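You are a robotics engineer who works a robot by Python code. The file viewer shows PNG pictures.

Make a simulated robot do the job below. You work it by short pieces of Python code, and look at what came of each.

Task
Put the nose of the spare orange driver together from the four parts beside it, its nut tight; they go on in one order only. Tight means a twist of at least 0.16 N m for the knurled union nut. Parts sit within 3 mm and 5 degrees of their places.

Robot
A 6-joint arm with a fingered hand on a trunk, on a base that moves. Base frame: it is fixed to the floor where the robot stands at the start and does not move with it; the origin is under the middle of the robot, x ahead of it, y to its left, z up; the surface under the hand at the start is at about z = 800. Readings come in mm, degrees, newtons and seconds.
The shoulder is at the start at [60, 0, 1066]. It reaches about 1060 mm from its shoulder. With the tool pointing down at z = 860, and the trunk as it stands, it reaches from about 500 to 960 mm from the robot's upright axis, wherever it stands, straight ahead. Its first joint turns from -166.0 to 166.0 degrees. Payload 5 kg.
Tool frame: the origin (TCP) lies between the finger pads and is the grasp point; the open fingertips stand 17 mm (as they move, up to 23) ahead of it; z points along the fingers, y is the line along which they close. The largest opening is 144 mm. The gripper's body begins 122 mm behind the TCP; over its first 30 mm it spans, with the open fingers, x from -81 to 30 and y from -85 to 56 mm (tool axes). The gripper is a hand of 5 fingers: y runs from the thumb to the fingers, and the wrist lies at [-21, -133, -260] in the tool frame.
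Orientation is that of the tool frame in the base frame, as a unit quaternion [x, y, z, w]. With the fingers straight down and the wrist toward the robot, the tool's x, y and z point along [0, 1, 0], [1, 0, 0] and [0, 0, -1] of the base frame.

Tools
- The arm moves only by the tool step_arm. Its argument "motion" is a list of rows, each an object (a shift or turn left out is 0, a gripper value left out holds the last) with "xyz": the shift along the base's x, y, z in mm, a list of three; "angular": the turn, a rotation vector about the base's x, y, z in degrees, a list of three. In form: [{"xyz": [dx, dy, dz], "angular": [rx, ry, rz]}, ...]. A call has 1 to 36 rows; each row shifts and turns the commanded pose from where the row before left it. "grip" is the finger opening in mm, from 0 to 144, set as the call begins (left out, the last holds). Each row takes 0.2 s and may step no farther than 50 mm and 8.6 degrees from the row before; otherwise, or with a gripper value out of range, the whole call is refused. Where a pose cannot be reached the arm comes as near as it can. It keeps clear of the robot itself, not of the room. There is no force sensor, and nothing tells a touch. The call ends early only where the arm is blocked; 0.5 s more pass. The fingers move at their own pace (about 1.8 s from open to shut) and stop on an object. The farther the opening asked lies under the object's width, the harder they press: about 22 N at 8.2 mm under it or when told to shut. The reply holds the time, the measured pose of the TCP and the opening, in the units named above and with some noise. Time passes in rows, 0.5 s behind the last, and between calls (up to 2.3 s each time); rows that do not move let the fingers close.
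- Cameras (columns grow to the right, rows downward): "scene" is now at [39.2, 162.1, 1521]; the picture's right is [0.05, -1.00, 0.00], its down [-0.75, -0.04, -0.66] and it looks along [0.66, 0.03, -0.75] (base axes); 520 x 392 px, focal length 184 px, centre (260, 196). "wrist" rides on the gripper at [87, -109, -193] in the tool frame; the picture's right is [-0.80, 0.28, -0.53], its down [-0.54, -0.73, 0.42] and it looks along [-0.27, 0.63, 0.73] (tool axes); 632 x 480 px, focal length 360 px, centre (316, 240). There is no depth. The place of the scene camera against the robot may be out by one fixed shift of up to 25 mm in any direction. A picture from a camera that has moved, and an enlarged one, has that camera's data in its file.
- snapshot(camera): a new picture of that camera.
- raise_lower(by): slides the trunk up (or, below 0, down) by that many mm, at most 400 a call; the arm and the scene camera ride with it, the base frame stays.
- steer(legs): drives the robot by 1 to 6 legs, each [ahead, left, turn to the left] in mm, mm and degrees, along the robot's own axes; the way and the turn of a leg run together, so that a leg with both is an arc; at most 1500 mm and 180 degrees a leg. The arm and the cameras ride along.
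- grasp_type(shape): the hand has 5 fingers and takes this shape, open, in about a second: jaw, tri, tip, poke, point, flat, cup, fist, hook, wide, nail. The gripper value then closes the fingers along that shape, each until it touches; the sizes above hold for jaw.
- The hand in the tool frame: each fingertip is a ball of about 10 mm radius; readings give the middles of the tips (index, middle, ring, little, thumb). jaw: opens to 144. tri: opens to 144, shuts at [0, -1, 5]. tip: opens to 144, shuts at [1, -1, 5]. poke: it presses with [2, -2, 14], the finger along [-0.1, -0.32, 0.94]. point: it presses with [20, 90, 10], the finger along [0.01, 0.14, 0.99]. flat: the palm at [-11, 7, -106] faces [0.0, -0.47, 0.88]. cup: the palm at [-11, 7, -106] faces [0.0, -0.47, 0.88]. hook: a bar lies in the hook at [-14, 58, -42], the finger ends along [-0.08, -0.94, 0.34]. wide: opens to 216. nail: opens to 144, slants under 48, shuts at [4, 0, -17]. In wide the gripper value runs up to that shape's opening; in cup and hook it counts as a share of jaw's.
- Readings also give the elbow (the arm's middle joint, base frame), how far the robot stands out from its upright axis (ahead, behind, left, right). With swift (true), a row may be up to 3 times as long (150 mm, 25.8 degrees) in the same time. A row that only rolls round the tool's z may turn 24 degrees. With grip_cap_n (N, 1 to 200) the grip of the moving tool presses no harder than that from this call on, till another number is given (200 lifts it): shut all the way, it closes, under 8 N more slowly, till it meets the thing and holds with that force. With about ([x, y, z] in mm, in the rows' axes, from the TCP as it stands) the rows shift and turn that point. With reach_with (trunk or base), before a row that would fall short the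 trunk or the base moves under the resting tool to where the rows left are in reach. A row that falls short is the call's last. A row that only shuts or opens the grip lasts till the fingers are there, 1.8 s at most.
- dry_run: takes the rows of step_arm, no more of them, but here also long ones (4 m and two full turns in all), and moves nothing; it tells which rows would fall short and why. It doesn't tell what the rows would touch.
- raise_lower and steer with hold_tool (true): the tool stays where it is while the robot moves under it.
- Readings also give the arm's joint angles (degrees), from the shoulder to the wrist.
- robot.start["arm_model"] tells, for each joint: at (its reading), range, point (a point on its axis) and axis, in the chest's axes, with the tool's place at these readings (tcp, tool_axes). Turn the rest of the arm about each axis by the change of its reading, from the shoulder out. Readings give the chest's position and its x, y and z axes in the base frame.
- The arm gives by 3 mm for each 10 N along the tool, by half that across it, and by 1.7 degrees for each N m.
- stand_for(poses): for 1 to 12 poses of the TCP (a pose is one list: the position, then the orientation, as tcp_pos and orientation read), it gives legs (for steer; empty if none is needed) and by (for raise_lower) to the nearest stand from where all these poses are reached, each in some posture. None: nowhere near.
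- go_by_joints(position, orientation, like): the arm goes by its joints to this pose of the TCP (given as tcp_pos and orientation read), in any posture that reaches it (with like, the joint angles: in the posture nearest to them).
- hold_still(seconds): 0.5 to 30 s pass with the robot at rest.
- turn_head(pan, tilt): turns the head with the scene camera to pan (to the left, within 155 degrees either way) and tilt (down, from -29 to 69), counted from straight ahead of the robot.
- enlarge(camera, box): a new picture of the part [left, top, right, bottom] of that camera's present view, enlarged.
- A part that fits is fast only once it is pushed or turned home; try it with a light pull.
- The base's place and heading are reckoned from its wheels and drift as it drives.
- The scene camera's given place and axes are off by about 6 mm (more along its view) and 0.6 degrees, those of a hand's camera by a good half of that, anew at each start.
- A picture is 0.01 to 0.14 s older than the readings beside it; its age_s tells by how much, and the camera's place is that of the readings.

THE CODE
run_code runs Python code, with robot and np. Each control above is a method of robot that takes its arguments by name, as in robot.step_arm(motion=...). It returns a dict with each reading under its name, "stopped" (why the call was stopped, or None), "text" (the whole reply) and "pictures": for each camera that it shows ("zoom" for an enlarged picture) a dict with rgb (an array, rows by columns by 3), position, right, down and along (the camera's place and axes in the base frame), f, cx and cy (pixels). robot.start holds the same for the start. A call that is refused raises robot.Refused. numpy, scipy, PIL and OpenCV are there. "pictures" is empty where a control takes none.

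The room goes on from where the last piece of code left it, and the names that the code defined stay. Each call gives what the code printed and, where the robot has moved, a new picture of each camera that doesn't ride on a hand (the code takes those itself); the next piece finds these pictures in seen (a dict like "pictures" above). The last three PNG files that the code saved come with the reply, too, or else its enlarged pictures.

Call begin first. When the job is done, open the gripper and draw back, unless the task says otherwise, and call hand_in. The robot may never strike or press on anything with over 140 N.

Request:
begin()

```text
The code runs in /workdir/runs/start0.
clock: 0.0
tcp_pos: [505.6, 185.0, 1110.2]
orientation: [0.707, 0.707, 0.0, 0.0]
opening: 143.6
shape: jaw
fingertips: [[9.2, 81.3, 5.4], [-16.0, 81.9, 4.9], [-38.5, 83.3, 0.2], [-61.5, 79.6, -26.0], [0.6, -82.2, 2.8]]
joint angles: [-27.5, -15.6, 0.0, 117.6, -36.8, 54.3, 24.1]
elbow: [8.4, -27.5, 1416.8]
trunk travel left (down, up): [-475.0, 115.0]
robot x, y, heading: [-0.2, 4.1, 0.1]
stands out: [614.0, 319.0, 319.0, 319.0]
chest position: [0.8, 1.7, 1066.1]
chest axes: [[1.0, 0.0, -0.0004], [0.0, 1.0, -0.0007], [0.0004, 0.0007, 1.0]]
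head pan, tilt: [3.0, 48.5]
at 0 s; pictures: scene
```

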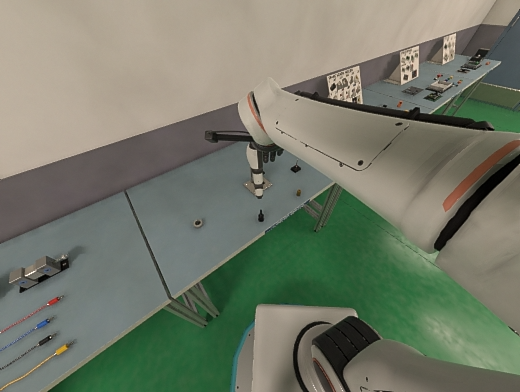

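```python
import json
print({k:v for k,v in robot.start.items() if k not in('pictures',)})
r=robot.enlarge(camera='scene',box=[180,140,330,250])
from PIL import Image
def save(p,name):
    Image.fromarray(p['rgb']).save(name)
print(r['text'])
save(r['pictures']['zoom'],'a.png')
r=robot.snapshot(camera='wrist')
save(r['pictures']['wrist'],'b.png')
print({k:v for k,v in r['pictures']['wrist'].items() if k!='rgb'})
```

```text
{'stopped': None, 'text': 'clock: 0.0\ntcp_pos: [505.6, 185.0, 1110.2]\norientation: [0.707, 0.707, 0.0, 0.0]\nopening: 143.6\nshape: jaw\nfingertips: [[9.2, 81.3, 5.4], [-16.0, 81.9, 4.9], [-38.5, 83.3, 0.2], [-61.5, 79.6, -26.0], [0.6, -82.2, 2.8]]\njoint angles: [-27.5, -15.6, 0.0, 117.6, -36.8, 54.3, 24.1]\nelbow: [8.4, -27.5, 1416.8]\ntrunk travel left (down, up): [-475.0, 115.0]\nrobot x, y, heading: [-0.2, 4.1, 0.1]\nstands out: [614.0, 319.0, 319.0, 319.0]\nchest position: [0.8, 1.7, 1066.1]\nchest axes: [[1.0, 0.0, -0.0004], [0.0, 1.0, -0.0007], [0.0004, 0.0007, 1.0]]\nhead pan, tilt: [3.0, 48.5]', 'clock': 0.0, 'tcp_pos': [505.6, 185.0, 1110.2], 'orientation': [0.707, 0.707, 0.0, 0.0], 'opening': 143.6, 'shape': 'jaw', 'fingertips': [[9.2, 81.3, 5.4], [-16.0, 81.9, 4.9], [-38.5, 83.3, 0.2], [-61.5, 79.6, -26.0], [0.6, -82.2, 2.8]], 'joint angles': [-27.5, -15.6, 0.0, 117.6, -36.8, 54.3, 24.1], 'elbow': [8.4, -27.5, 1416.8], 'trunk travel left (down, up)': [-475.0, 115.0], 'robot x, y, heading': [-0.2, 4.1, 0.1], 'stands out': [614.0, 319.0, 319.0, 319.0], 'chest position': [0.8, 1.7, 1066.1], 'chest axes': [[1.0, 0.0, -0.0004], [0.0, 1.0, -0.0007], [0.0004, 0.0007, 1.0]], 'head pan, tilt': [3.0, 48.5], 'arm_model': {'at': [-27.48, -15.62, 0.0, 117.6, -36.81, 54.25, 24.05], 'range': [[-164.0, 164.0], [-84.0, 118.0], [0.0, 0.0], [2.0, 147.0],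 [-164.0, 164.0], [-164.0, 164.0], [-172.0, 172.0]], 'point': [[59.7, -0.7, -171.4], [59.6, -0.8, 0.3], [34.2, -14.1, 102.4], [8.4, -27.6, 351.4], [129.6, 35.4, 362.6], [371.7, 161.4, 304.9], [413.8, 161.5, 249.0]], 'axis': [[0.0004, 0.0007, -1.0], [-0.4615, 0.8872, 0.0005], [0.0, 0.0, 0.0], [-0.4615, 0.8872, 0.0005], [0.8679, 0.4516, -0.2069], [0.0188, 0.7916, -0.6108], [0.6019, 0.0014, -0.7986]], 'slides': [False, False, False, False, False, False, False], 'tcp': [505.0, 183.1, 44.7], 'tool_axes': [[-0.0005, 1.0, 0.0014], [1.0, 0.0005, 0.0001], [0.0001, 0.0014, -1.0]]}}
3.47 times; it has an f, cx and cy of its own
{'position': array([ 394.9,  273.3, 1302.3]), 'right': array([ 0.285 , -0.7954,  0.5349]), 'down': array([-0.7254, -0.5437, -0.4221]), 'along': array([ 0.6266, -0.2676, -0.732 ]), 'f': 359.8, 'cx': 316.0, 'cy': 240.0, 'age_s': 0.039}
at 0 s; pictures: a.png, b.png
```

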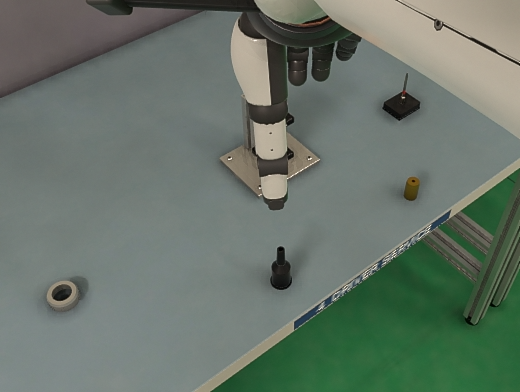

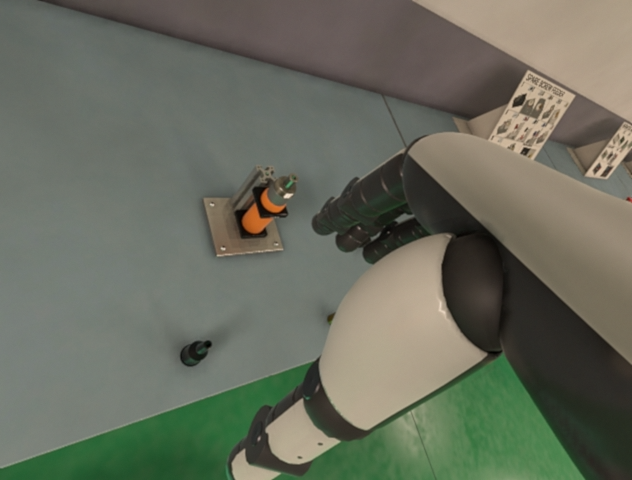

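```python
def zoom(cam,box,name):
    r=robot.enlarge(camera=cam,box=box)
    p=r['pictures']['zoom']; save(p,name); return p
z1=zoom('wrist',[195,155,315,265],'a.png')
z2=zoom('wrist',[150,310,250,385],'b.png')
z3=zoom('scene',[255,150,325,205],'c.png')
print({k:v for k,v in z1.items() if k!='rgb'})
print({k:v for k,v in z3.items() if k!='rgb'})
```

```text
{'position': array([ 394.9,  273.3, 1302.3]), 'right': array([ 0.285 , -0.7954,  0.5349]), 'down': array([-0.7254, -0.5437, -0.4221]), 'along': array([ 0.6266, -0.2676, -0.732 ]), 'f': 1570.2, 'cx': 582.2, 'cy': 370.9, 'age_s': 0.039}
{'position': array([  39.2,  162.1, 1521. ]), 'right': array([ 5.270e-02, -9.986e-01,  7.000e-04]), 'down': array([-0.7485, -0.04  , -0.6619]), 'along': array([ 0.661 ,  0.0343, -0.7496]), 'f': 1314.7, 'cx': 46.2, 'cy': 327.9, 'age_s': 0.047}
at 0 s; pictures: a.png, b.png, c.png
```

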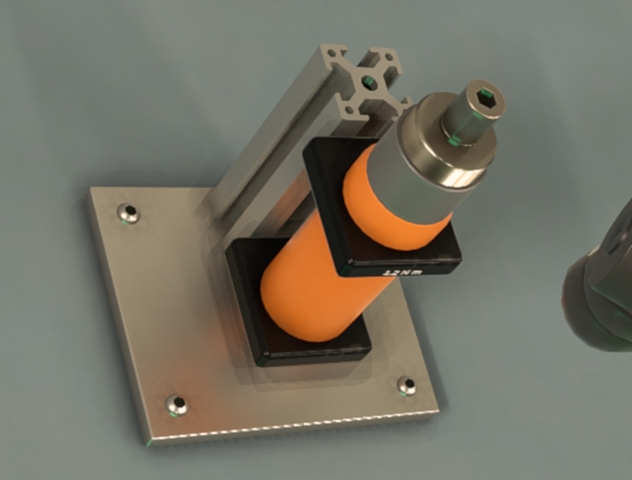

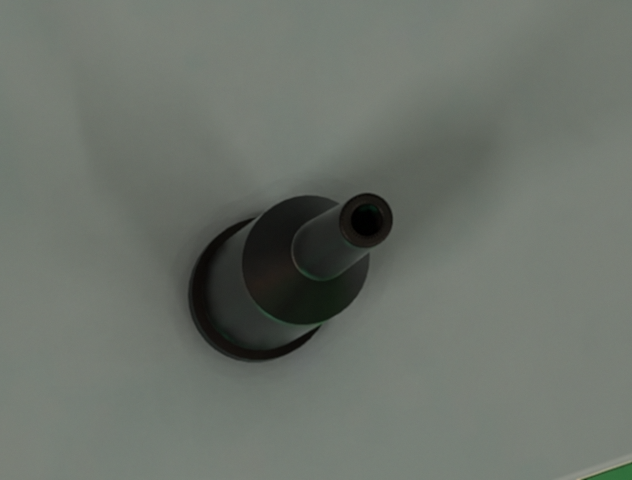

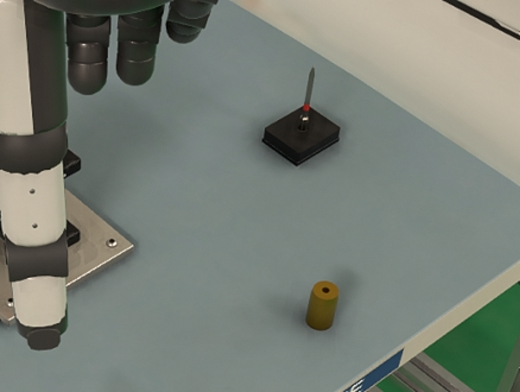

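```python
from scipy.spatial.transform import Rotation as Rot
np.set_printoptions(precision=2,suppress=True,linewidth=150)
def ray(p,u,v):
    d=np.array(p['along'])+np.array(p['right'])*(u-p['cx'])/p['f']+np.array(p['down'])*(v-p['cy'])/p['f']
    return np.array(p['position'],float),d/np.linalg.norm(d)
def onz(p,u,v,z):
    o,d=ray(p,u,v); return o+d*(z-o[2])/d[2]
def proj(p,X):
    q=np.asarray(X,float)-p['position']
    w=q@p['along']
    return np.stack([p['cx']+p['f']*(q@p['right'])/w,p['cy']+p['f']*(q@p['down'])/w],-1)
def tri(obs):
    A=np.zeros((3,3));b=np.zeros(3);R=[]
    for p,u,v in obs:
        o,d=ray(p,u,v);M=np.eye(3)-np.outer(d,d);A+=M;b+=M@o;R.append((o,M))
    X=np.linalg.solve(A,b)
    return X,[float(np.linalg.norm(M@(X-o))) for o,M in R]
s0=robot.start['pictures']['scene']
for n,(u,v) in dict(nut=(198,225),sleeve=(261,219),yel=(298.5,195),bit=(296,170),e1=(170,300),e2=(335,181),e3=(126,191)).items(): print(n,onz(s0,u,v,800))
print('sleeve',onz(z2,258,290,800))
for uv in [(90,187),(149,440),(438,411)]: print(onz(z1,*uv,806))
r=robot.turn_head(pan=-30,tilt=35); print(r['text'])
```

```text
nut [483.04 469.11 800.  ]
sleeve [531.34 182.81 800.  ]
yel [692.72  -5.97 800.  ]
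bit [892.68  -8.11 800.  ]
e1 [176.19 482.38 800.  ]
e2 [ 809.73 -219.79  800.  ]
e3 [672.4  911.15 800.  ]
sleeve [535.46 194.49 800.  ]
[758.1 299.8 806. ]
[680.06 233.47 806.  ]
[759.59 142.67 806.  ]
clock: 1.4
tcp_pos: [505.2, 184.9, 1110.1]
orientation: [0.707, 0.707, 0.0, -0.001]
opening: 143.6
shape: jaw
fingertips: [[9.2, 81.3, 5.4], [-16.0, 81.9, 4.9], [-38.5, 83.3, 0.2], [-61.5, 79.6, -26.0], [0.6, -82.2, 2.8]]
joint angles: [-27.5, -15.7, 0.0, 117.6, -36.9, 54.3, 24.1]
elbow: [8.4, -27.5, 1416.8]
trunk travel left (down, up): [-475.0, 115.0]
robot x, y, heading: [-0.2, 4.1, 0.1]
stands out: [613.0, 319.0, 319.0, 319.0]
chest position: [0.8, 1.7, 1066.1]
chest axes: [[1.0, 0.0, -0.0003], [0.0, 1.0, -0.0007], [0.0003, 0.0007, 1.0]]
head pan, tilt: [-30.0, 34.9]
at 1 s; pictures: scene
```

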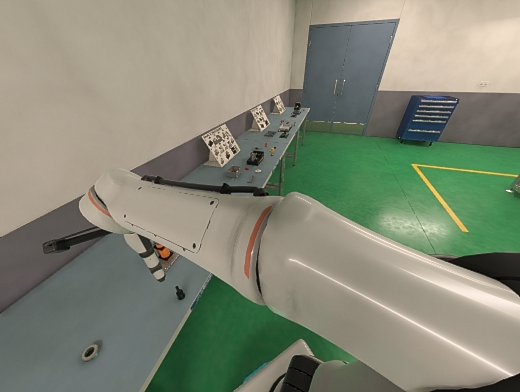

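```python
import pickle,time
S={}
def upd(r):
    if 'tcp_pos' in r:
        S['r']=r; S['p']=np.array(r['tcp_pos'],float); S['R']=Rot.from_quat(r['orientation'])
    if r.get('stopped'): print('STOPPED',r['stopped'])
    return r
def Rdown(yaw):  # yaw = heading of the tool's y (thumb->fingers) in the base frame
    return Rot.from_euler('z',yaw,degrees=True)*Rot.from_quat([2**-.5,2**-.5,0,0])
S['cp']=np.array([505.3,185.0,1110.2]); S['cR']=Rdown(0)
def rows_to(p,R=None,step=40,astep=7,p0=None,R0=None):
    p0=S['cp'] if p0 is None else p0; R0=S['cR'] if R0 is None else R0
    R=R0 if R is None else R
    d=np.asarray(p,float)-p0; a=(R*R0.inv()).as_rotvec(degrees=True)
    n=max(1,int(np.ceil(np.linalg.norm(d)/step)),int(np.ceil(np.linalg.norm(a)/astep)))
    return [dict(xyz=list(map(float,d/n)),angular=list(map(float,a/n))) for _ in range(n)]
def run(rows,**kw):
    for i in range(0,len(rows),36):
        ch=rows[i:i+36]
        r=upd(robot.step_arm(motion=ch,**kw))
        for w in ch:
            S['cp']=S['cp']+np.array(w.get('xyz',[0,0,0])); S['cR']=Rot.from_rotvec(w.get('angular',[0,0,0]),degrees=True)*S['cR']
        e=np.linalg.norm(S['cp']-S['p']); ea=np.degrees((S['cR']*S['R'].inv()).magnitude())
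        if r.get('stopped') or e>6 or ea>3:
            print('DEVIATION',e,ea,r['text']); raise RuntimeError('move fell short')
    return r
def move(p=None,R=None,step=40,astep=7,**kw):
    return run(rows_to(S['cp'] if p is None else p,R,step,astep),**kw)
def rel(d,**kw): return move(S['cp']+np.array(d,float),**kw)
def st():
    r=S['r']; print('cmd',S['cp'],'meas',S['p'],'dp',S['p']-S['cp'],'dR',(S['R']*S['cR'].inv()).as_rotvec(degrees=True),'open',r['opening'],'q',r['joint angles'],'chestz',r['chest position'][2],'t',r['clock'])
def snap(cam='wrist',name=None):
    r=upd(robot.snapshot(camera=cam)); p=r['pictures'][cam]; p['tp']=S['p'].copy(); p['tR']=S['R']; p['cp']=S['cp'].copy(); p['cR']=S['cR']
    if name: save(p,name)
    return p
r=upd(robot.turn_head(pan=3,tilt=45))
r=upd(robot.grasp_type(shape='tip')); print(r['text'])
r=move(grip=30); r=run([{}]*5); print(r['text'])
w=snap('wrist','a.png')
print(robot.snapshot(camera='wrist').keys())
```

```text
clock: 3.7
tcp_pos: [505.1, 184.9, 1110.4]
orientation: [0.707, 0.707, 0.0, 0.0]
opening: 140.3
shape: tip
fingertips: [[0.1, 75.6, 5.0], [-13.4, -4.6, -61.5], [-35.9, -10.5, -73.2], [-51.9, -11.2, -82.2], [0.6, -82.2, 2.8]]
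joint angles: [-27.6, -15.7, 0.0, 117.6, -37.0, 54.4, 24.2]
elbow: [8.4, -27.5, 1416.8]
trunk travel left (down, up): [-475.0, 115.0]
robot x, y, heading: [-0.2, 4.1, 0.1]
stands out: [595.0, 319.0, 319.0, 319.0]
chest position: [0.7, 1.7, 1066.1]
chest axes: [[1.0, 0.0, -0.0003], [0.0, 1.0, -0.0007], [0.0003, 0.0007, 1.0]]
head pan, tilt: [3.0, 45.0]
clock: 7.8
tcp_pos: [505.3, 185.3, 1110.3]
orientation: [0.707, 0.707, 0.0, -0.001]
opening: 29.1
shape: tip
fingertips: [[1.1, 23.9, 5.0], [-12.0, -5.0, -66.9], [-35.0, -10.4, -78.6], [-51.9, -11.2, -88.1], [0.3, -25.7, 4.5]]
joint angles: [-27.5, -15.7, 0.0, 117.6, -36.8, 54.5, 23.9]
elbow: [11.0, -29.7, 1420.0]
joints allow a turn about the tool's z of: [120.0, -130.0]
trunk travel left (down, up): [-475.0, 115.0]
robot x, y, heading: [-0.2, 4.1, 0.1]
stands out: [567.0, 319.0, 319.0, 319.0]
chest position: [0.8, 1.7, 1066.1]
chest axes: [[1.0, 0.0, -0.0003], [0.0, 1.0, -0.0007], [0.0003, 0.0007, 1.0]]
head pan, tilt: [3.0, 45.0]
dict_keys(['stopped', 'text', 'taken', 'pictures'])
at 8 s; pictures: scene, a.png
```

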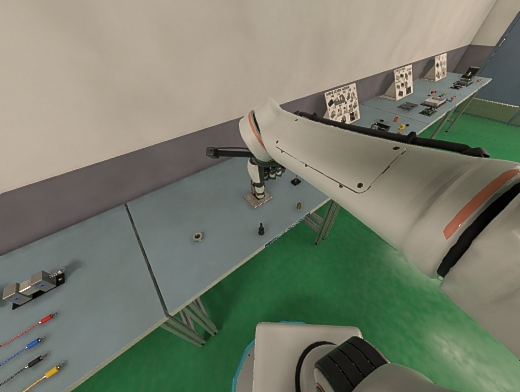

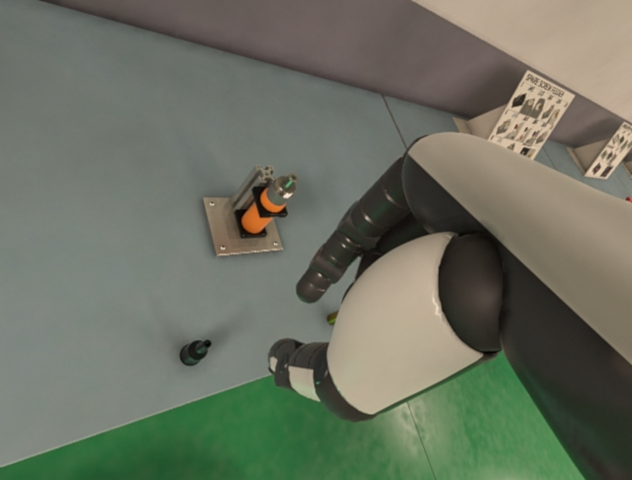

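```python
V={}
V['z1']=z1
def zm(box,name=None,cam='wrist'):
    r=robot.enlarge(camera=cam,box=[int(round(b)) for b in box]); p=r['pictures']['zoom']
    p['tp']=S['p'].copy(); p['tR']=S['R']; p['cp']=S['cp'].copy(); p['cR']=S['cR']; p['box']=box
    if name: save(p,name)
    return p
def zat(X,full,w=105,name=None,cam='wrist'):
    u,v=proj(full,X); H,W=full['rgb'].shape[:2]; h=w*H/W
    l=min(max(u-w/2,0),W-w); t=min(max(v-h/2,0),H-h)
    return zm([l,t,l+w,t+h],name,cam)
move([560,-20,1110]); st()
w=snap('wrist','a.png'); V['w2']=w
```

```text
cmd [ 560.  -20. 1110.] meas [ 559.1  -22.  1110.1] dp [-0.9 -2.   0.1] dR [0.08 0.08 0.  ] open 29.1 q [6.9, -12.8, 0.0, 115.0, -6.0, 48.0, -23.0] chestz 1066.1 t 9.6
at 10 s; pictures: scene, a.png
```

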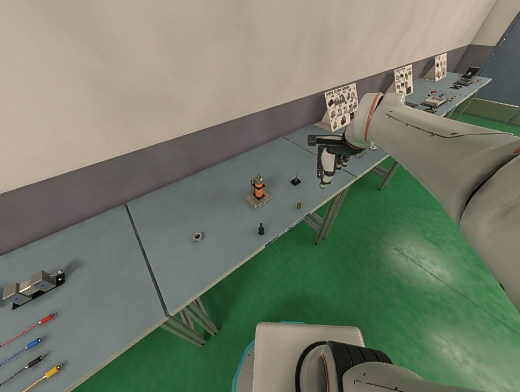

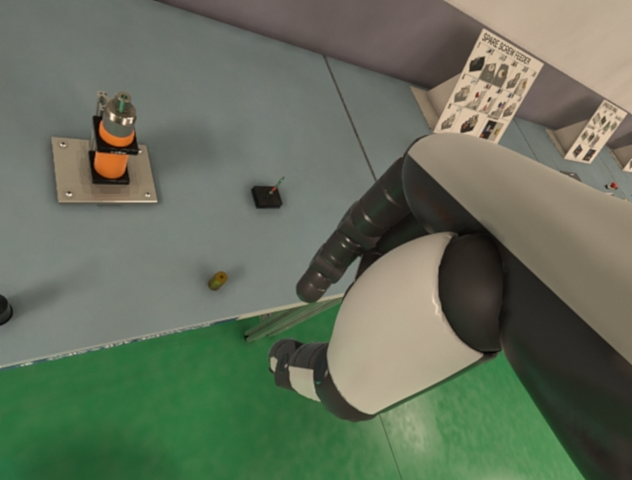

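```python
V['z4']=zm([35,80,205,209],'a.png')
V['z5']=zm([230,160,310,221],'b.png')
V['z6']=zm([185,255,255,308],'c.png')
st()
```

```text
cmd [ 560.  -20. 1110.] meas [ 559.1  -22.  1110.1] dp [-0.9 -2.   0.1] dR [0.08 0.08 0.  ] open 29.1 q [6.9, -12.8, 0.0, 115.0, -6.0, 48.0, -23.0] chestz 1066.1 t 9.6
at 10 s; pictures: a.png, b.png, c.png
```

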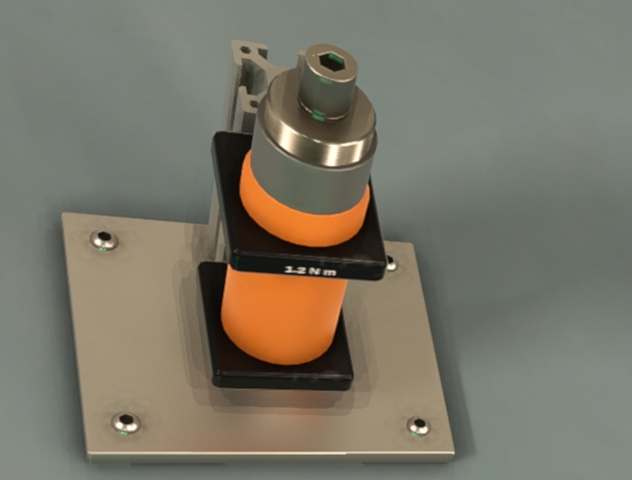

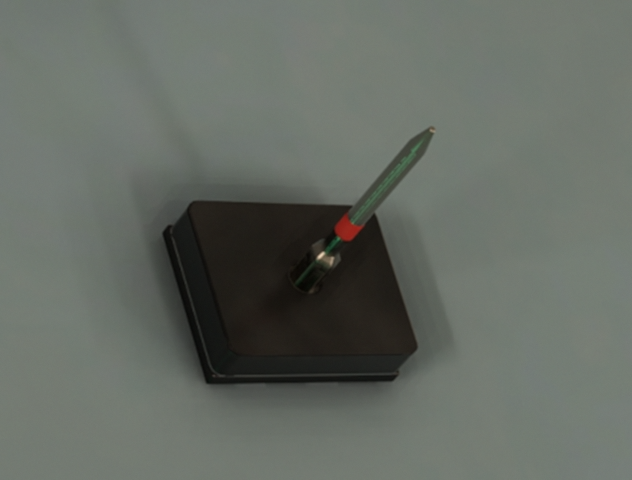

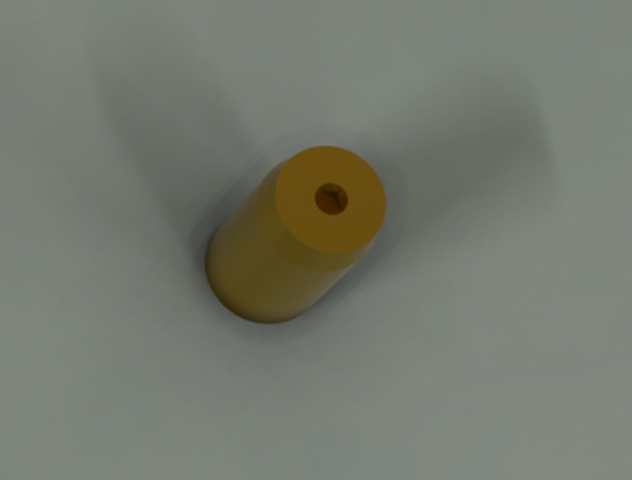

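```python
z4,z5,z6=V['z4'],V['z5'],V['z6']
print('socket',tri([(z1,486,99),(z4,331,62)]))
for a,b in [((129,210),(104,237)),((177,402),(126,420)),((407,383),(419,424)),((90,187),(62,213)),((149,440),(88,455)),((438,411),(454,454))]:
    print(tri([(z1,*a),(z4,*b)]))
sc=snap('scene')
V['s1']=zm([230,165,310,225],'a.png','scene')
V['s2']=zm([180,210,280,260],'b.png','scene')
```

```text
socket (array([749.92, 213.32, 969.4 ]), [0.9660456623826926, 0.9660456623826462])
(array([756.71, 283.83, 810.9 ]), [1.0143494827970312, 1.0143494827968491])
(array([697.78, 232.52, 810.29]), [1.0066955996401965, 1.006695599640198])
(array([761.46, 159.82, 809.16]), [0.8536713002960352, 0.8536713002960199])
(array([757.21, 299.88, 808.89]), [1.0056701039636544, 1.0056701039638347])
(array([681.02, 233.68, 806.34]), [1.0302687004721895, 1.0302687004721334])
(array([759.72, 142.98, 807.  ]), [0.7125055875470454, 0.7125055875467754])
at 10 s; pictures: a.png, b.png
```

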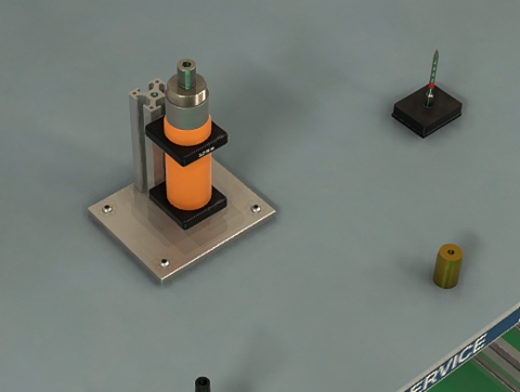

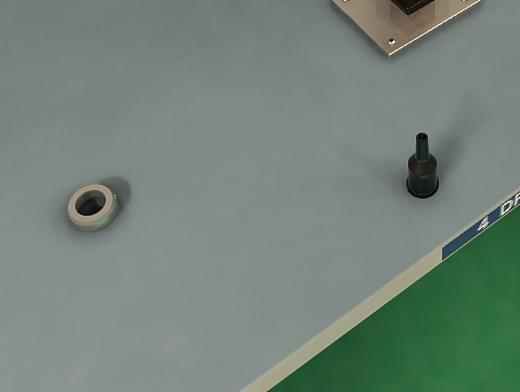

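```python
for i in range(8):
    r=upd(robot.hold_still(seconds=0.5)); p=robot.snapshot(camera='wrist')['pictures']['wrist']
    print(r['clock'],r['tcp_pos'],r['orientation'],r['joint angles'],p['position'],np.round(p['along'],4).tolist(),r['fingertips'][0],r['fingertips'][4])
R=Rdown(0)
print(R.inv().apply(p['position']-S['p']),[R.inv().apply(p[k]).round(4).tolist() for k in('right','down','along')])
```

```text
10.1 [559.1, -22.0, 1110.1] [0.707, 0.707, 0.0, -0.001] [6.8, -12.9, 0.0, 115.1, -6.3, 48.0, -22.7] [ 450.4   65.1 1302.1] [0.6269, -0.2669, -0.7319] [1.1, 23.9, 5.0] [0.3, -25.7, 4.5]
10.6 [559.1, -22.0, 1110.1] [0.707, 0.707, 0.0, -0.001] [6.8, -12.9, 0.0, 115.1, -6.3, 48.0, -22.7] [ 450.4   65.1 1302. ] [0.6268, -0.2671, -0.7319] [1.1, 23.9, 5.0] [0.3, -25.7, 4.5]
11.1 [559.1, -22.0, 1110.1] [0.707, 0.707, 0.0, -0.001] [6.8, -12.9, 0.0, 115.1, -6.3, 48.0, -22.7] [ 450.4   65.1 1302. ] [0.6268, -0.267, -0.732] [1.1, 23.9, 5.0] [0.3, -25.7, 4.5]
11.7 [559.1, -22.0, 1110.0] [0.707, 0.707, 0.0, -0.001] [6.8, -12.9, 0.0, 115.1, -6.3, 48.0, -22.7] [ 450.4   65.1 1302. ] [0.6268, -0.2671, -0.732] [1.1, 23.9, 5.0] [0.3, -25.7, 4.5]
12.2 [559.1, -22.0, 1110.1] [0.707, 0.707, 0.0, -0.001] [6.8, -12.9, 0.0, 115.1, -6.3, 48.0, -22.7] [ 450.4   65.1 1302. ] [0.6268, -0.2671, -0.7319] [1.1, 23.9, 5.0] [0.3, -25.7, 4.5]
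12.7 [559.1, -22.0, 1110.1] [0.707, 0.707, 0.0, -0.001] [6.8, -12.9, 0.0, 115.1, -6.3, 48.0, -22.7] [ 450.4   65.1 1302. ] [0.6268, -0.2671, -0.732] [1.1, 23.9, 5.0] [0.3, -25.7, 4.5]
13.2 [559.1, -22.0, 1110.0] [0.707, 0.707, 0.0, -0.001] [6.8, -12.9, 0.0, 115.1, -6.3, 48.0, -22.7] [ 450.4   65.1 1302. ] [0.6268, -0.2671, -0.732] [1.1, 23.9, 5.0] [0.3, -25.7, 4.5]
13.7 [559.1, -22.0, 1110.0] [0.707, 0.707, 0.0, -0.001] [6.8, -12.9, 0.0, 115.1, -6.3, 48.0, -22.7] [ 450.4   65.1 1302. ] [0.6268, -0.2671, -0.732] [1.1, 23.9, 5.0] [0.3, -25.7, 4.5]
[  87.1 -108.7 -192. ] [[-0.7958, 0.285, -0.5344], [-0.5436, -0.7252, 0.4226], [-0.2671, 0.6268, 0.732]]
at 14 s; pictures: scene
```

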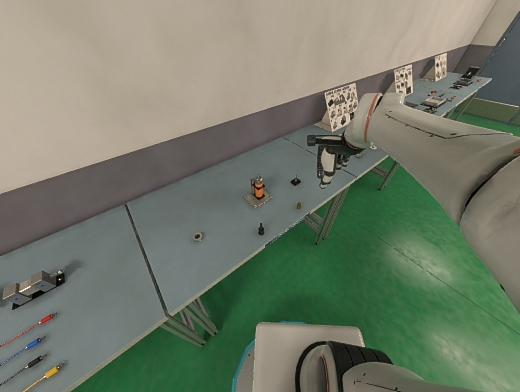

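```python
D=np.array([750,213,969.4])
FE=dict(sock=D.copy(),sA=np.array([756.7,283.8,810.5]),sB=np.array([697.8,232.5,810.3]),sC=np.array([761.5,159.8,809.8]))
def Rz(a): return Rot.from_euler('z',a,degrees=True)
def dry(p,R):
    r=robot.dry_run(motion=rows_to(p,R,step=400,astep=45)); return r['text']
CAL=[]
def calshot():
    w=snap('wrist'); e=dict(full=w,r=S['r'],z={})
    for k,X in FE.items():
        u,v=proj(w,X)
        if 10<u<622 and 10<v<470: e['z'][k]=zat(X,w,105)
    CAL.append(e)
    print(S['R'].inv().apply(w['position']-S['p']),S['p']-S['cp'],(S['R']*S['cR'].inv()).as_rotvec(degrees=True),S['r']['joint angles'],S['r']['chest position'],S['r']['robot x, y, heading'])
    return w
poses=[(0,(-200,-60,1080)),(30,(-170,-60,1070)),(60,(-170,-60,1070)),(90,(-120,-50,1070)),(-30,(-150,-60,1070)),(-60,(-150,-60,1070))]
for y,o in poses:
    p=np.array([D[0],D[1],0])+Rz(y).apply(o); print(y,p,dry(p,Rdown(y)))
```

```text
0 [ 550.  153. 1080.] every row is in reach
fingertips at the last pose, as now bent (base frame): [[574.0, 153.0, 1075.0], [545.0, 140.0, 1147.0], [540.0, 117.0, 1159.0], [539.0, 100.0, 1168.0], [524.0, 152.0, 1076.0]]
30 [ 632.78   76.04 1070.  ] every row is in reach
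fingertips at the last pose, as now bent (base frame): [[653.0, 88.0, 1065.0], [635.0, 62.0, 1137.0], [642.0, 39.0, 1149.0], [649.0, 24.0, 1158.0], [610.0, 62.0, 1066.0]]
60 [ 716.96   35.78 1070.  ] every row is in reach
fingertips at the last pose, as now bent (base frame): [[728.0, 56.0, 1065.0], [725.0, 24.0, 1137.0], [742.0, 8.0, 1149.0], [757.0, -1.0, 1158.0], [704.0, 12.0, 1066.0]]
90 [ 800.   93. 1070.] would fall short: row 2 (row 2: the arm is stretched; short by 27.0 mm and 9.0 degrees; no clear posture reaches the last pose from here; it does with the base 100.0 mm ahead and 0.0 to the left; it does with the tool turned by [21.0, -21.0, 0.0] degrees about the base axes; with reach_with the robot looks for a place from which the rows are in reach)
fingertips at the last pose, as now bent (base frame): [[799.0, 116.0, 1065.0], [812.0, 87.0, 1137.0], [835.0, 82.0, 1149.0], [852.0, 81.0, 1158.0], [800.0, 66.0, 1066.0]]
-30 [ 590.1   236.04 1070.  ] every row is in reach
fingertips at the last pose, as now bent (base frame): [[611.0, 224.0, 1065.0], [580.0, 227.0, 1137.0], [564.0, 209.0, 1149.0], [555.0, 195.0, 1158.0], [568.0, 248.0, 1066.0]]
-60 [ 623.04  312.9  1070.  ] every row is in reach
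fingertips at the last pose, as now bent (base frame): [[636.0, 291.0, 1065.0], [610.0, 310.0, 1137.0], [588.0, 303.0, 1149.0], [572.0, 295.0, 1158.0], [610.0, 334.0, 1066.0]]
at 14 s; pictures: scene
```

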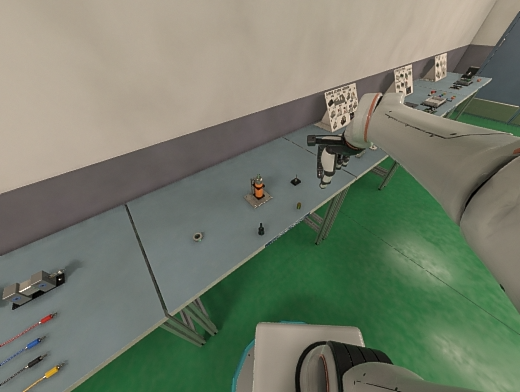

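```python
calshot()
ims=[]
for y,o in [poses[2],poses[1],poses[0],poses[4],poses[5]]:
    p=np.array([D[0],D[1],0])+Rz(y).apply(o)
    move(p,Rdown(y)); upd(robot.hold_still(seconds=0.7)); ims.append(calshot()['rgb'])
def tile(ims,name,nc=3,size=None):
    if size: ims=[np.array(Image.fromarray(i).resize(size,Image.LANCZOS)) for i in ims]
    h=max(i.shape[0] for i in ims); w=max(i.shape[1] for i in ims); nr=(len(ims)+nc-1)//nc
    T=np.zeros((h*nr,w*nc,3),np.uint8)
    for k,i in enumerate(ims): T[k//nc*h:k//nc*h+i.shape[0],k%nc*w:k%nc*w+i.shape[1]]=i
    Image.fromarray(T).save(name)
tile(ims,'a.png',3,(474,360))
tile([e['z'][k]['rgb'] if k in e['z'] else np.zeros((480,632,3),np.uint8) for k in FE for e in CAL],'b.png',len(CAL),(237,180))
```

```text
[  87.37 -108.97 -191.72] [-0.9 -2.  -0. ] [0.08 0.08 0.  ] [6.8, -12.9, 0.0, 115.1, -6.3, 48.0, -22.7] [0.9, 1.3, 1066.1] [-0.2, 4.1, 0.1]
[  87.57 -111.38 -191.82] [-1.06  0.12  0.1 ] [ 0.17  0.19 -0.02] [8.7, 28.3, 0.0, 71.0, 13.0, 82.9, -102.1] [1.5, -0.2, 1066.0] [-0.2, 4.1, 0.1]
[  86.76 -109.67 -191.44] [ 0.42 -0.84  1.1 ] [-0.14  0.21  0.16] [1.3, 4.2, 0.0, 103.0, 13.8, 50.6, -59.6] [0.1, 0.2, 1065.5] [-0.2, 4.1, 0.1]
[  87.79 -109.29 -191.59] [ 0.5 -1.   0.3] [ 0.    0.16 -0.16] [-20.1, -10.2, 0.0, 116.8, -30.9, 46.4, 18.9] [-0.4, 0.4, 1065.5] [-0.2, 4.1, 0.1]
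[  87.8  -108.33 -191.63] [-0.5  -1.24  1.4 ] [-0.04 -0.16  0.16] [-35.0, 7.9, 0.0, 98.8, -58.4, 72.5, 59.9] [0.1, 1.1, 1066.0] [-0.2, 4.1, 0.1]
[  87.11 -110.4  -191.28] [ 0.86 -2.5   0.5 ] [-0.17  0.19 -0.09] [-40.9, 32.1, 0.0, 65.3, -72.1, 110.7, 67.2] [0.4, 1.5, 1066.0] [-0.2, 4.1, 0.1]
at 25 s; pictures: scene, a.png, b.png
```

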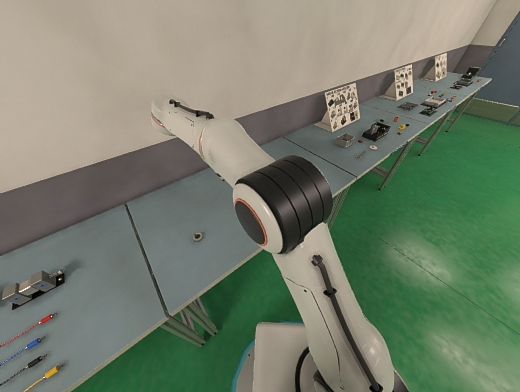

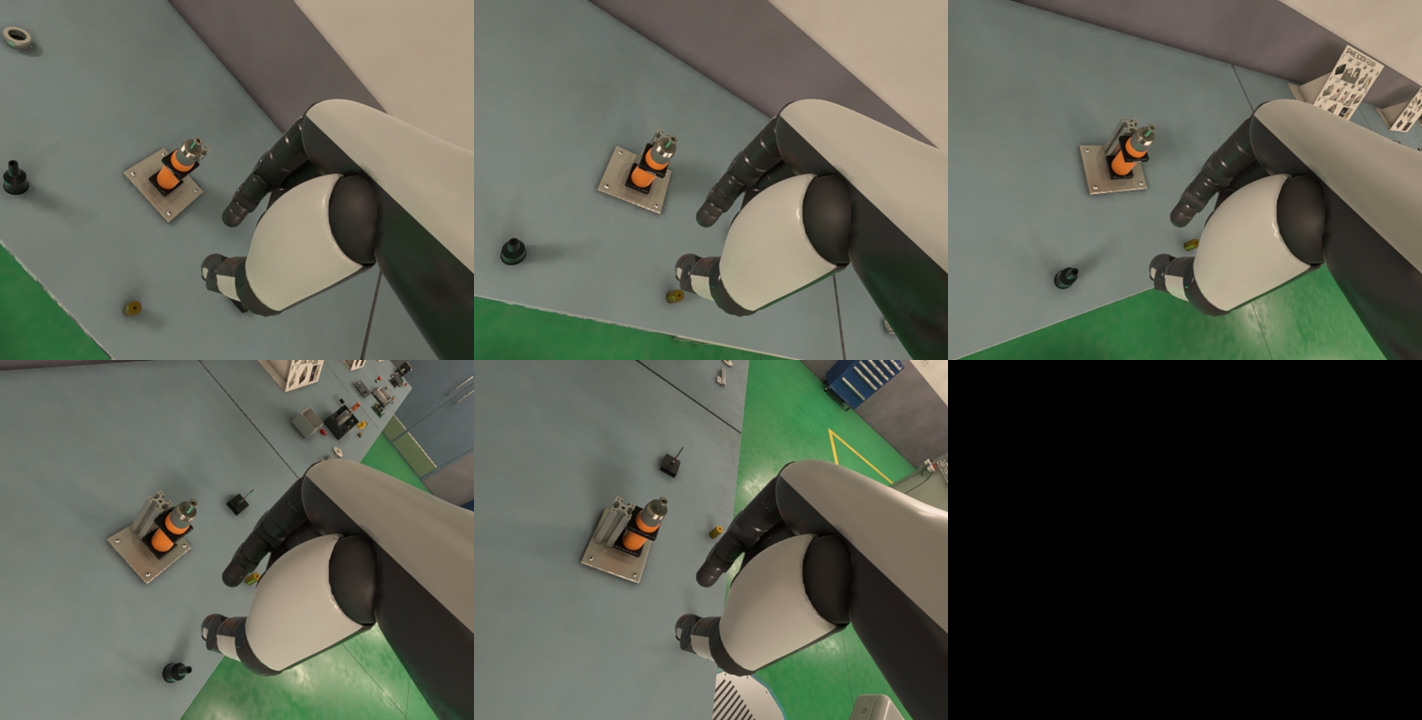

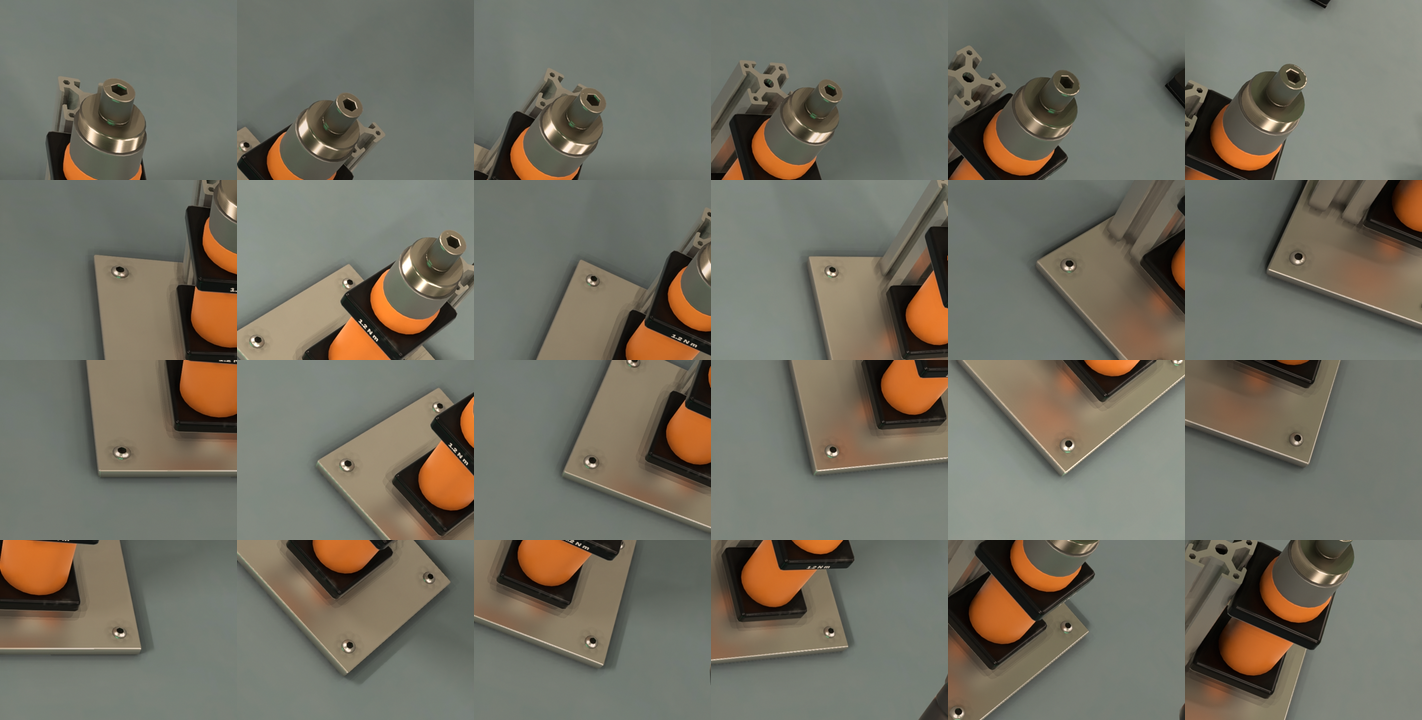

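```python
import cv2
from scipy import ndimage as ndi
from scipy.optimize import least_squares
def blob(p,uv,rad=35,thr=None):
    g=p['rgb'].astype(float).mean(2); g=ndi.gaussian_filter(g,1.0)
    u,v=int(uv[0]),int(uv[1]); l,t=max(u-rad,0),max(v-rad,0)
    s=g[t:v+rad,l:u+rad]
    sm=ndi.gaussian_filter(s,3); iy,ix=np.unravel_index(sm.argmin(),sm.shape)
    th=thr or (s.min()+0.45*(np.median(s)-s.min()))
    lab,n=ndi.label(s<th); m=ndi.binary_fill_holes(lab==lab[iy,ix])
    if lab[iy,ix]==0: return None
    cy,cx=ndi.center_of_mass(m)
    return np.array([l+cx+0.5,t+cy+0.5])
def crop(p,uv,h=40,sc=3,marks=()):
    im=np.pad(p['rgb'],((h,h),(h,h),(0,0)))
    u,v=int(uv[0]),int(uv[1]); c=im[v:v+2*h,u:u+2*h]
    c=cv2.resize(c,None,fx=sc,fy=sc,interpolation=cv2.INTER_CUBIC)
    for m in marks:
        x,y=(m[0]-(u-h))*sc,(m[1]-(v-h))*sc
        cv2.drawMarker(c,(int(x),int(y)),(255,0,0),cv2.MARKER_CROSS,10,1)
    return c
OB=[];cr=[]
for k in FE:
    for i,e in enumerate(CAL):
        p=e['z'][k]; uv=blob(p,proj(p,FE[k]),rad=22 if k!='sock' else 25)
        cr.append(crop(p,uv,35,3,[uv])); OB.append([i,k,p,uv])
tile(cr,'a.png',len(CAL))
```

```text
Traceback (most recent call last):
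  File "code11", line 27, in <module>
    cr.append(crop(p,uv,35,3,[uv])); OB.append([i,k,p,uv])
              ~~~~^^^^^^^^^^^^^^^^
  File "code11", line 17, in crop
    u,v=int(uv[0]),int(uv[1]); c=im[v:v+2*h,u:u+2*h]
            ~~^^^
TypeError: 'NoneType' object is not subscriptable
at 25 s; pictures: none, as the robot has not moved
```

```python
def blob(p,uv,rad=35,thr=None):
    g=p['rgb'].astype(float).mean(2); g=ndi.gaussian_filter(g,0.8)
    u,v=int(uv[0]),int(uv[1]); l,t=max(u-rad,0),max(v-rad,0)
    s=g[t:v+rad,l:u+rad]
    sm=ndi.gaussian_filter(s,2); iy,ix=np.unravel_index(sm.argmin(),sm.shape)
    th=thr or (s[iy,ix]+0.45*(np.median(s)-s[iy,ix]))
    lab,n=ndi.label(s<=th); m=ndi.binary_fill_holes(lab==lab[iy,ix])
    if lab[iy,ix]==0: return np.array(uv,float)
    cy,cx=ndi.center_of_mass(m)
    return np.array([l+cx+0.5,t+cy+0.5])
OB=[];cr=[]
for k in FE:
    for i,e in enumerate(CAL):
        p=e['z'][k]; uv=blob(p,proj(p,FE[k]),rad=22 if k!='sock' else 25)
        cr.append(crop(p,uv,38,3,[uv])); OB.append([i,k,p,uv])
tile(cr,'a.png',len(CAL))
```

```text
at 25 s; pictures: a.png
```

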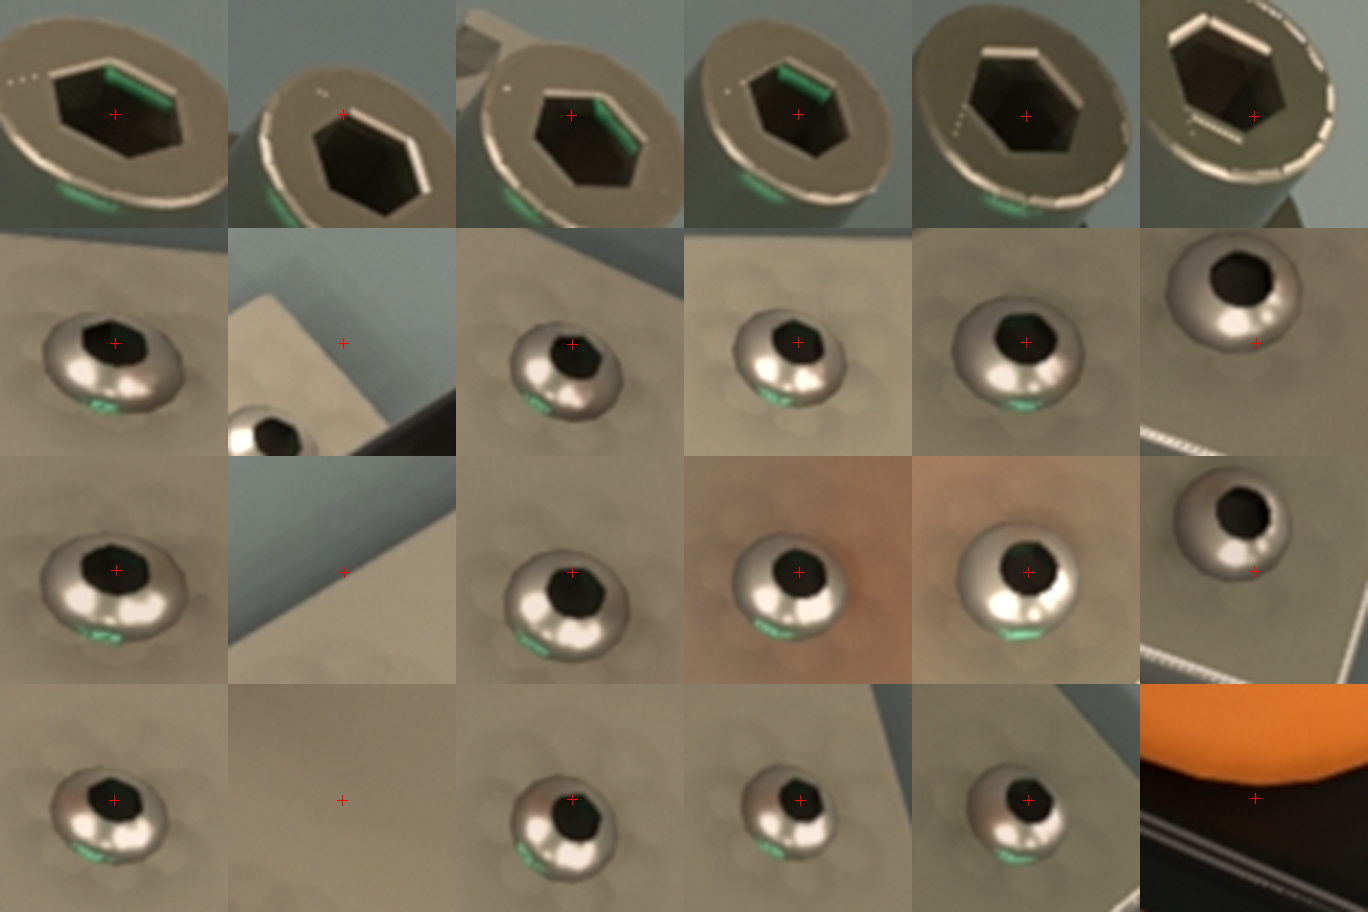

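```python
off={1:(-18,38),2:(0,20),5:(-5,-35)}
OB=[];cr=[]
for k in FE:
    for i,e in enumerate(CAL):
        p=e['z'][k]; uv=proj(p,FE[k])+np.array(off.get(i,(0,0)))
        if (i,k)==(5,'sC'): cr.append(np.zeros((10,10,3),np.uint8)); continue
        for _ in range(2): uv=blob(p,uv,rad=22 if k!='sock' else 28)
        cr.append(crop(p,uv,38,3,[uv])); OB.append([i,k,p,uv])
tile(cr,'a.png',len(CAL))
```

```text
at 25 s; pictures: a.png
```

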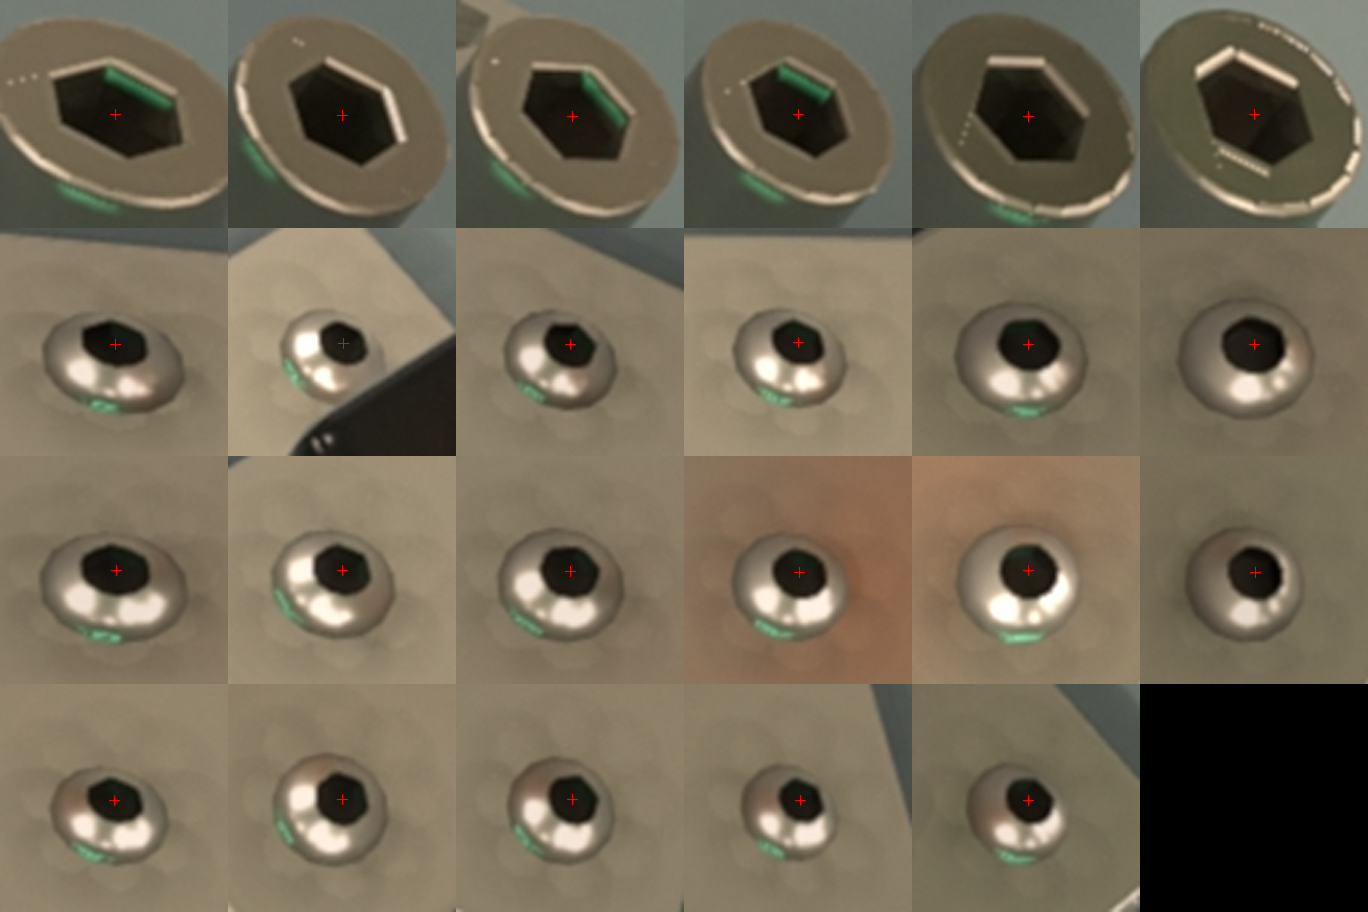

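```python
corr=[(1,-1.4),(.7,-1.3),(1.6,-1),(.5,-1.8),(1.2,-1.6),(-.3,-1.3)]
for o in OB:
    if o[1]=='sock': o[3]=o[3]+np.array(corr[o[0]])
def camR(p):
    return Rot.from_matrix(np.stack([p['right'],p['down'],p['along']],1))
RC0=Rot.from_matrix(np.array([[-0.7954,0.285,-0.5349],[-0.5437,-0.7254,0.4221],[-0.2676,0.6266,0.732]]).T)
TC0=np.array([87.4,-109.5,-191.7])
def campose(p,src):
    if src=='cam': return np.array(p['position']),camR(p)
    if src=='tcp': return p['tp']+p['tR'].apply(TC0),p['tR']*RC0
    if src=='cmd': return p['cp']+p['cR'].apply(TC0),p['cR']*RC0
    if src=='mix': R=camR(p)*RC0.inv(); return p['tp']+R.apply(TC0),camR(p)
def fixed(p,x,src):
    o,R=campose(p,src); o=o+R.apply(x[:3]); R=R*Rot.from_rotvec(x[3:6],degrees=True); M=R.as_matrix()
    q=dict(p); q.update(position=o,right=M[:,0],down=M[:,1],along=M[:,2]); return q
keys=list(FE)
def fit(src,OB):
    def res(x):
        r=[]
        for i,k,p,uv in OB:
            r+=list((proj(fixed(p,x,src),x[6+3*keys.index(k):9+3*keys.index(k)])-uv)*2160/p['f'])
        return np.r_[r,x[:3]/3*1.0,x[3:6]/.35*1.0]
    s=least_squares(res,np.r_[np.zeros(6),np.concatenate([FE[k] for k in keys])])
    print(src,'rms',np.sqrt(np.mean(s.fun[:-6]**2)),s.x[:6]); print(s.x[6:].reshape(-1,3)); return s
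for src in('cam','tcp','cmd','mix'):
    s=fit(src,OB)
    if src=='cam': print(s.fun[:-6].reshape(-1,2).T)
```

```text
cam rms 2.073338542644002 [ 4.97 -3.04  4.75 -0.33  0.27 -0.12]
[[755.27 205.13 969.47]
 [761.94 274.08 811.01]
 [702.81 223.04 811.36]
 [765.33 150.26 812.  ]]
[[-1.45  2.8   0.46  2.2  -5.14  2.94 -0.32  0.37  0.45  0.93 -3.99  1.65 -0.67  0.31  0.17  1.49 -3.75  1.34  0.35 -0.46  0.27  2.82 -2.26]
 [-0.46  0.67 -1.16  2.63  2.5  -1.74  1.13 -1.16 -1.41  3.43  0.56 -3.52  1.59 -1.33 -1.57  3.92 -0.28 -3.7   1.   -1.25 -1.34  2.67 -0.96]]
tcp rms 2.0238382908742563 [ 7.07 -0.71  2.56  0.11  0.28  0.21]
[[754.54 204.69 974.09]
 [761.24 274.02 817.99]
 [702.43 223.21 817.8 ]
 [764.21 150.84 818.94]]
cmd rms 2.034262168281721 [ 6.7  -3.34  6.82 -0.01  0.11 -0.13]
[[755.84 206.98 971.85]
 [762.65 275.78 815.02]
 [704.26 224.92 814.99]
 [766.18 153.01 816.17]]
mix rms 1.5917998418898924 [ 5.09 -0.39  4.91 -0.04  0.23  0.17]
[[754.73 205.03 970.23]
 [761.57 274.47 813.36]
 [702.57 223.68 813.27]
 [764.36 151.1  814.16]]
at 25 s; pictures: none, as the robot has not moved
```

```python
XC=s.x[:6].copy()
for k in keys: FE[k]=s.x[6+3*keys.index(k):9+3*keys.index(k)].copy()
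SRC='mix'
def fx(p): return fixed(p,XC,SRC)
def calshot():
    w=snap('wrist'); e=dict(full=w,r=S['r'],z={}); wf=fx(w)
    for k,X in FE.items():
        u,v=proj(wf,X)
        if 10<u<622 and 10<v<470: e['z'][k]=zat(X,wf,105)
    CAL.append(e)
    print(S['R'].inv().apply(w['position']-S['p']),S['p']-S['cp'],(S['R']*S['cR'].inv()).as_rotvec(degrees=True),S['r']['joint angles'])
    return w
def lookpose(R,target,dist,uv=(200,230)):
    d=np.array([(uv[0]-316)/360,(uv[1]-240)/360,1]); d/=np.linalg.norm(d)
    o=np.array(target)-(R*RC0).apply(d)*dist
    return o-R.apply(TC0)
tg=np.array([750,205,880.])
P2=[]
for y,rv,dist in [(-10,(0,20,0),480),(0,(20,0,0),470),(10,(0,-18,0),480),(20,(-20,0,0),480),(40,(10,15,0),480),(15,(0,0,0),420)]:
    R=Rot.from_rotvec(rv,degrees=True)*Rdown(y); p=lookpose(R,tg,dist); P2.append((p,R)); print(p,dry(p,R)[:100])
```

```text
[ 676.13  142.23 1136.69] every row is in reach
fingertips at the last pose, as now bent (base frame): [[696.0, 138.0, 1124.0]
[ 611.36   50.34 1044.48] every row is in reach
fingertips at the last pose, as now bent (base frame): [[635.0, 52.0, 1041.0],
[ 563.19   92.25 1046.36] every row is in reach
fingertips at the last pose, as now bent (base frame): [[587.0, 97.0, 1049.0],
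[ 645.24  153.91 1128.4 ] every row is in reach
fingertips at the last pose, as now bent (base frame): [[667.0, 160.0, 1121.0]
[ 750.8     8.38 1071.38] every row is in reach
fingertips at the last pose, as now bent (base frame): [[767.0, 25.0, 1066.0],
[ 664.59   90.08 1044.99] every row is in reach
fingertips at the last pose, as now bent (base frame): [[687.0, 96.0, 1041.0],
at 25 s; pictures: scene
```

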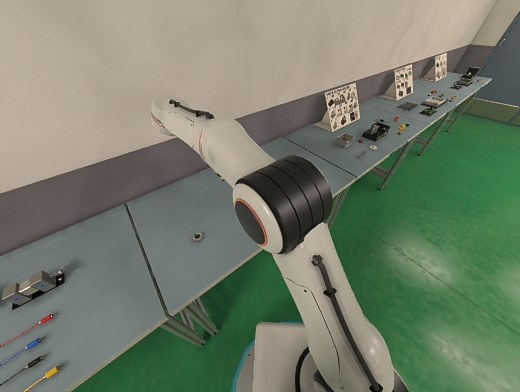

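```python
n0=len(CAL)
for p,R in P2:
    move(p,R); upd(robot.hold_still(seconds=0.7)); calshot()
cr=[]
OB2=[]
for k in FE:
    for i in range(n0,len(CAL)):
        e=CAL[i]
        p=e['z'][k]; uv=proj(fx(p),FE[k])
        for _ in range(2): uv=blob(p,uv,rad=22 if k!='sock' else 28)
        cr.append(crop(p,uv,38,3,[uv])); OB2.append([i,k,p,uv])
tile(cr,'a.png',len(CAL)-n0)
save(CAL[-1]['z']['sock'],'b.png')
```

```text
[  86.8  -111.37 -192.2 ] [ 1.37 -1.93 -1.09] [-0.06  0.12 -0.12] [-13.8, 25.5, 0.0, 61.7, -37.9, 93.6, -4.5]
[  86.26 -109.74 -190.94] [-1.36 -0.74  0.62] [-0.05  0.25 -0.04] [8.2, -1.1, 0.0, 116.1, 28.1, 40.4, -38.1]
[  88.04 -108.53 -193.36] [-0.99 -0.35 -0.66] [ 0.01 -0.05  0.11] [-9.0, -18.6, 0.0, 136.8, -12.7, 8.3, 5.6]
[  86.84 -109.09 -193.13] [-0.94 -0.71  0.3 ] [-0.02  0.13  0.14] [-21.0, 7.8, 0.0, 89.5, -36.8, 62.3, -14.4]
[  85.9  -109.5  -192.55] [1.6  0.02 0.62] [-0.11  0.2   0.07] [11.7, 43.9, 0.0, 47.1, 5.1, 97.9, -78.9]
[  86.87 -111.09 -192.7 ] [ 0.31 -1.18  0.81] [0.   0.   0.11] [-3.9, 7.2, 0.0, 103.0, 2.0, 39.3, -29.2]
at 41 s; pictures: scene, a.png, b.png
```

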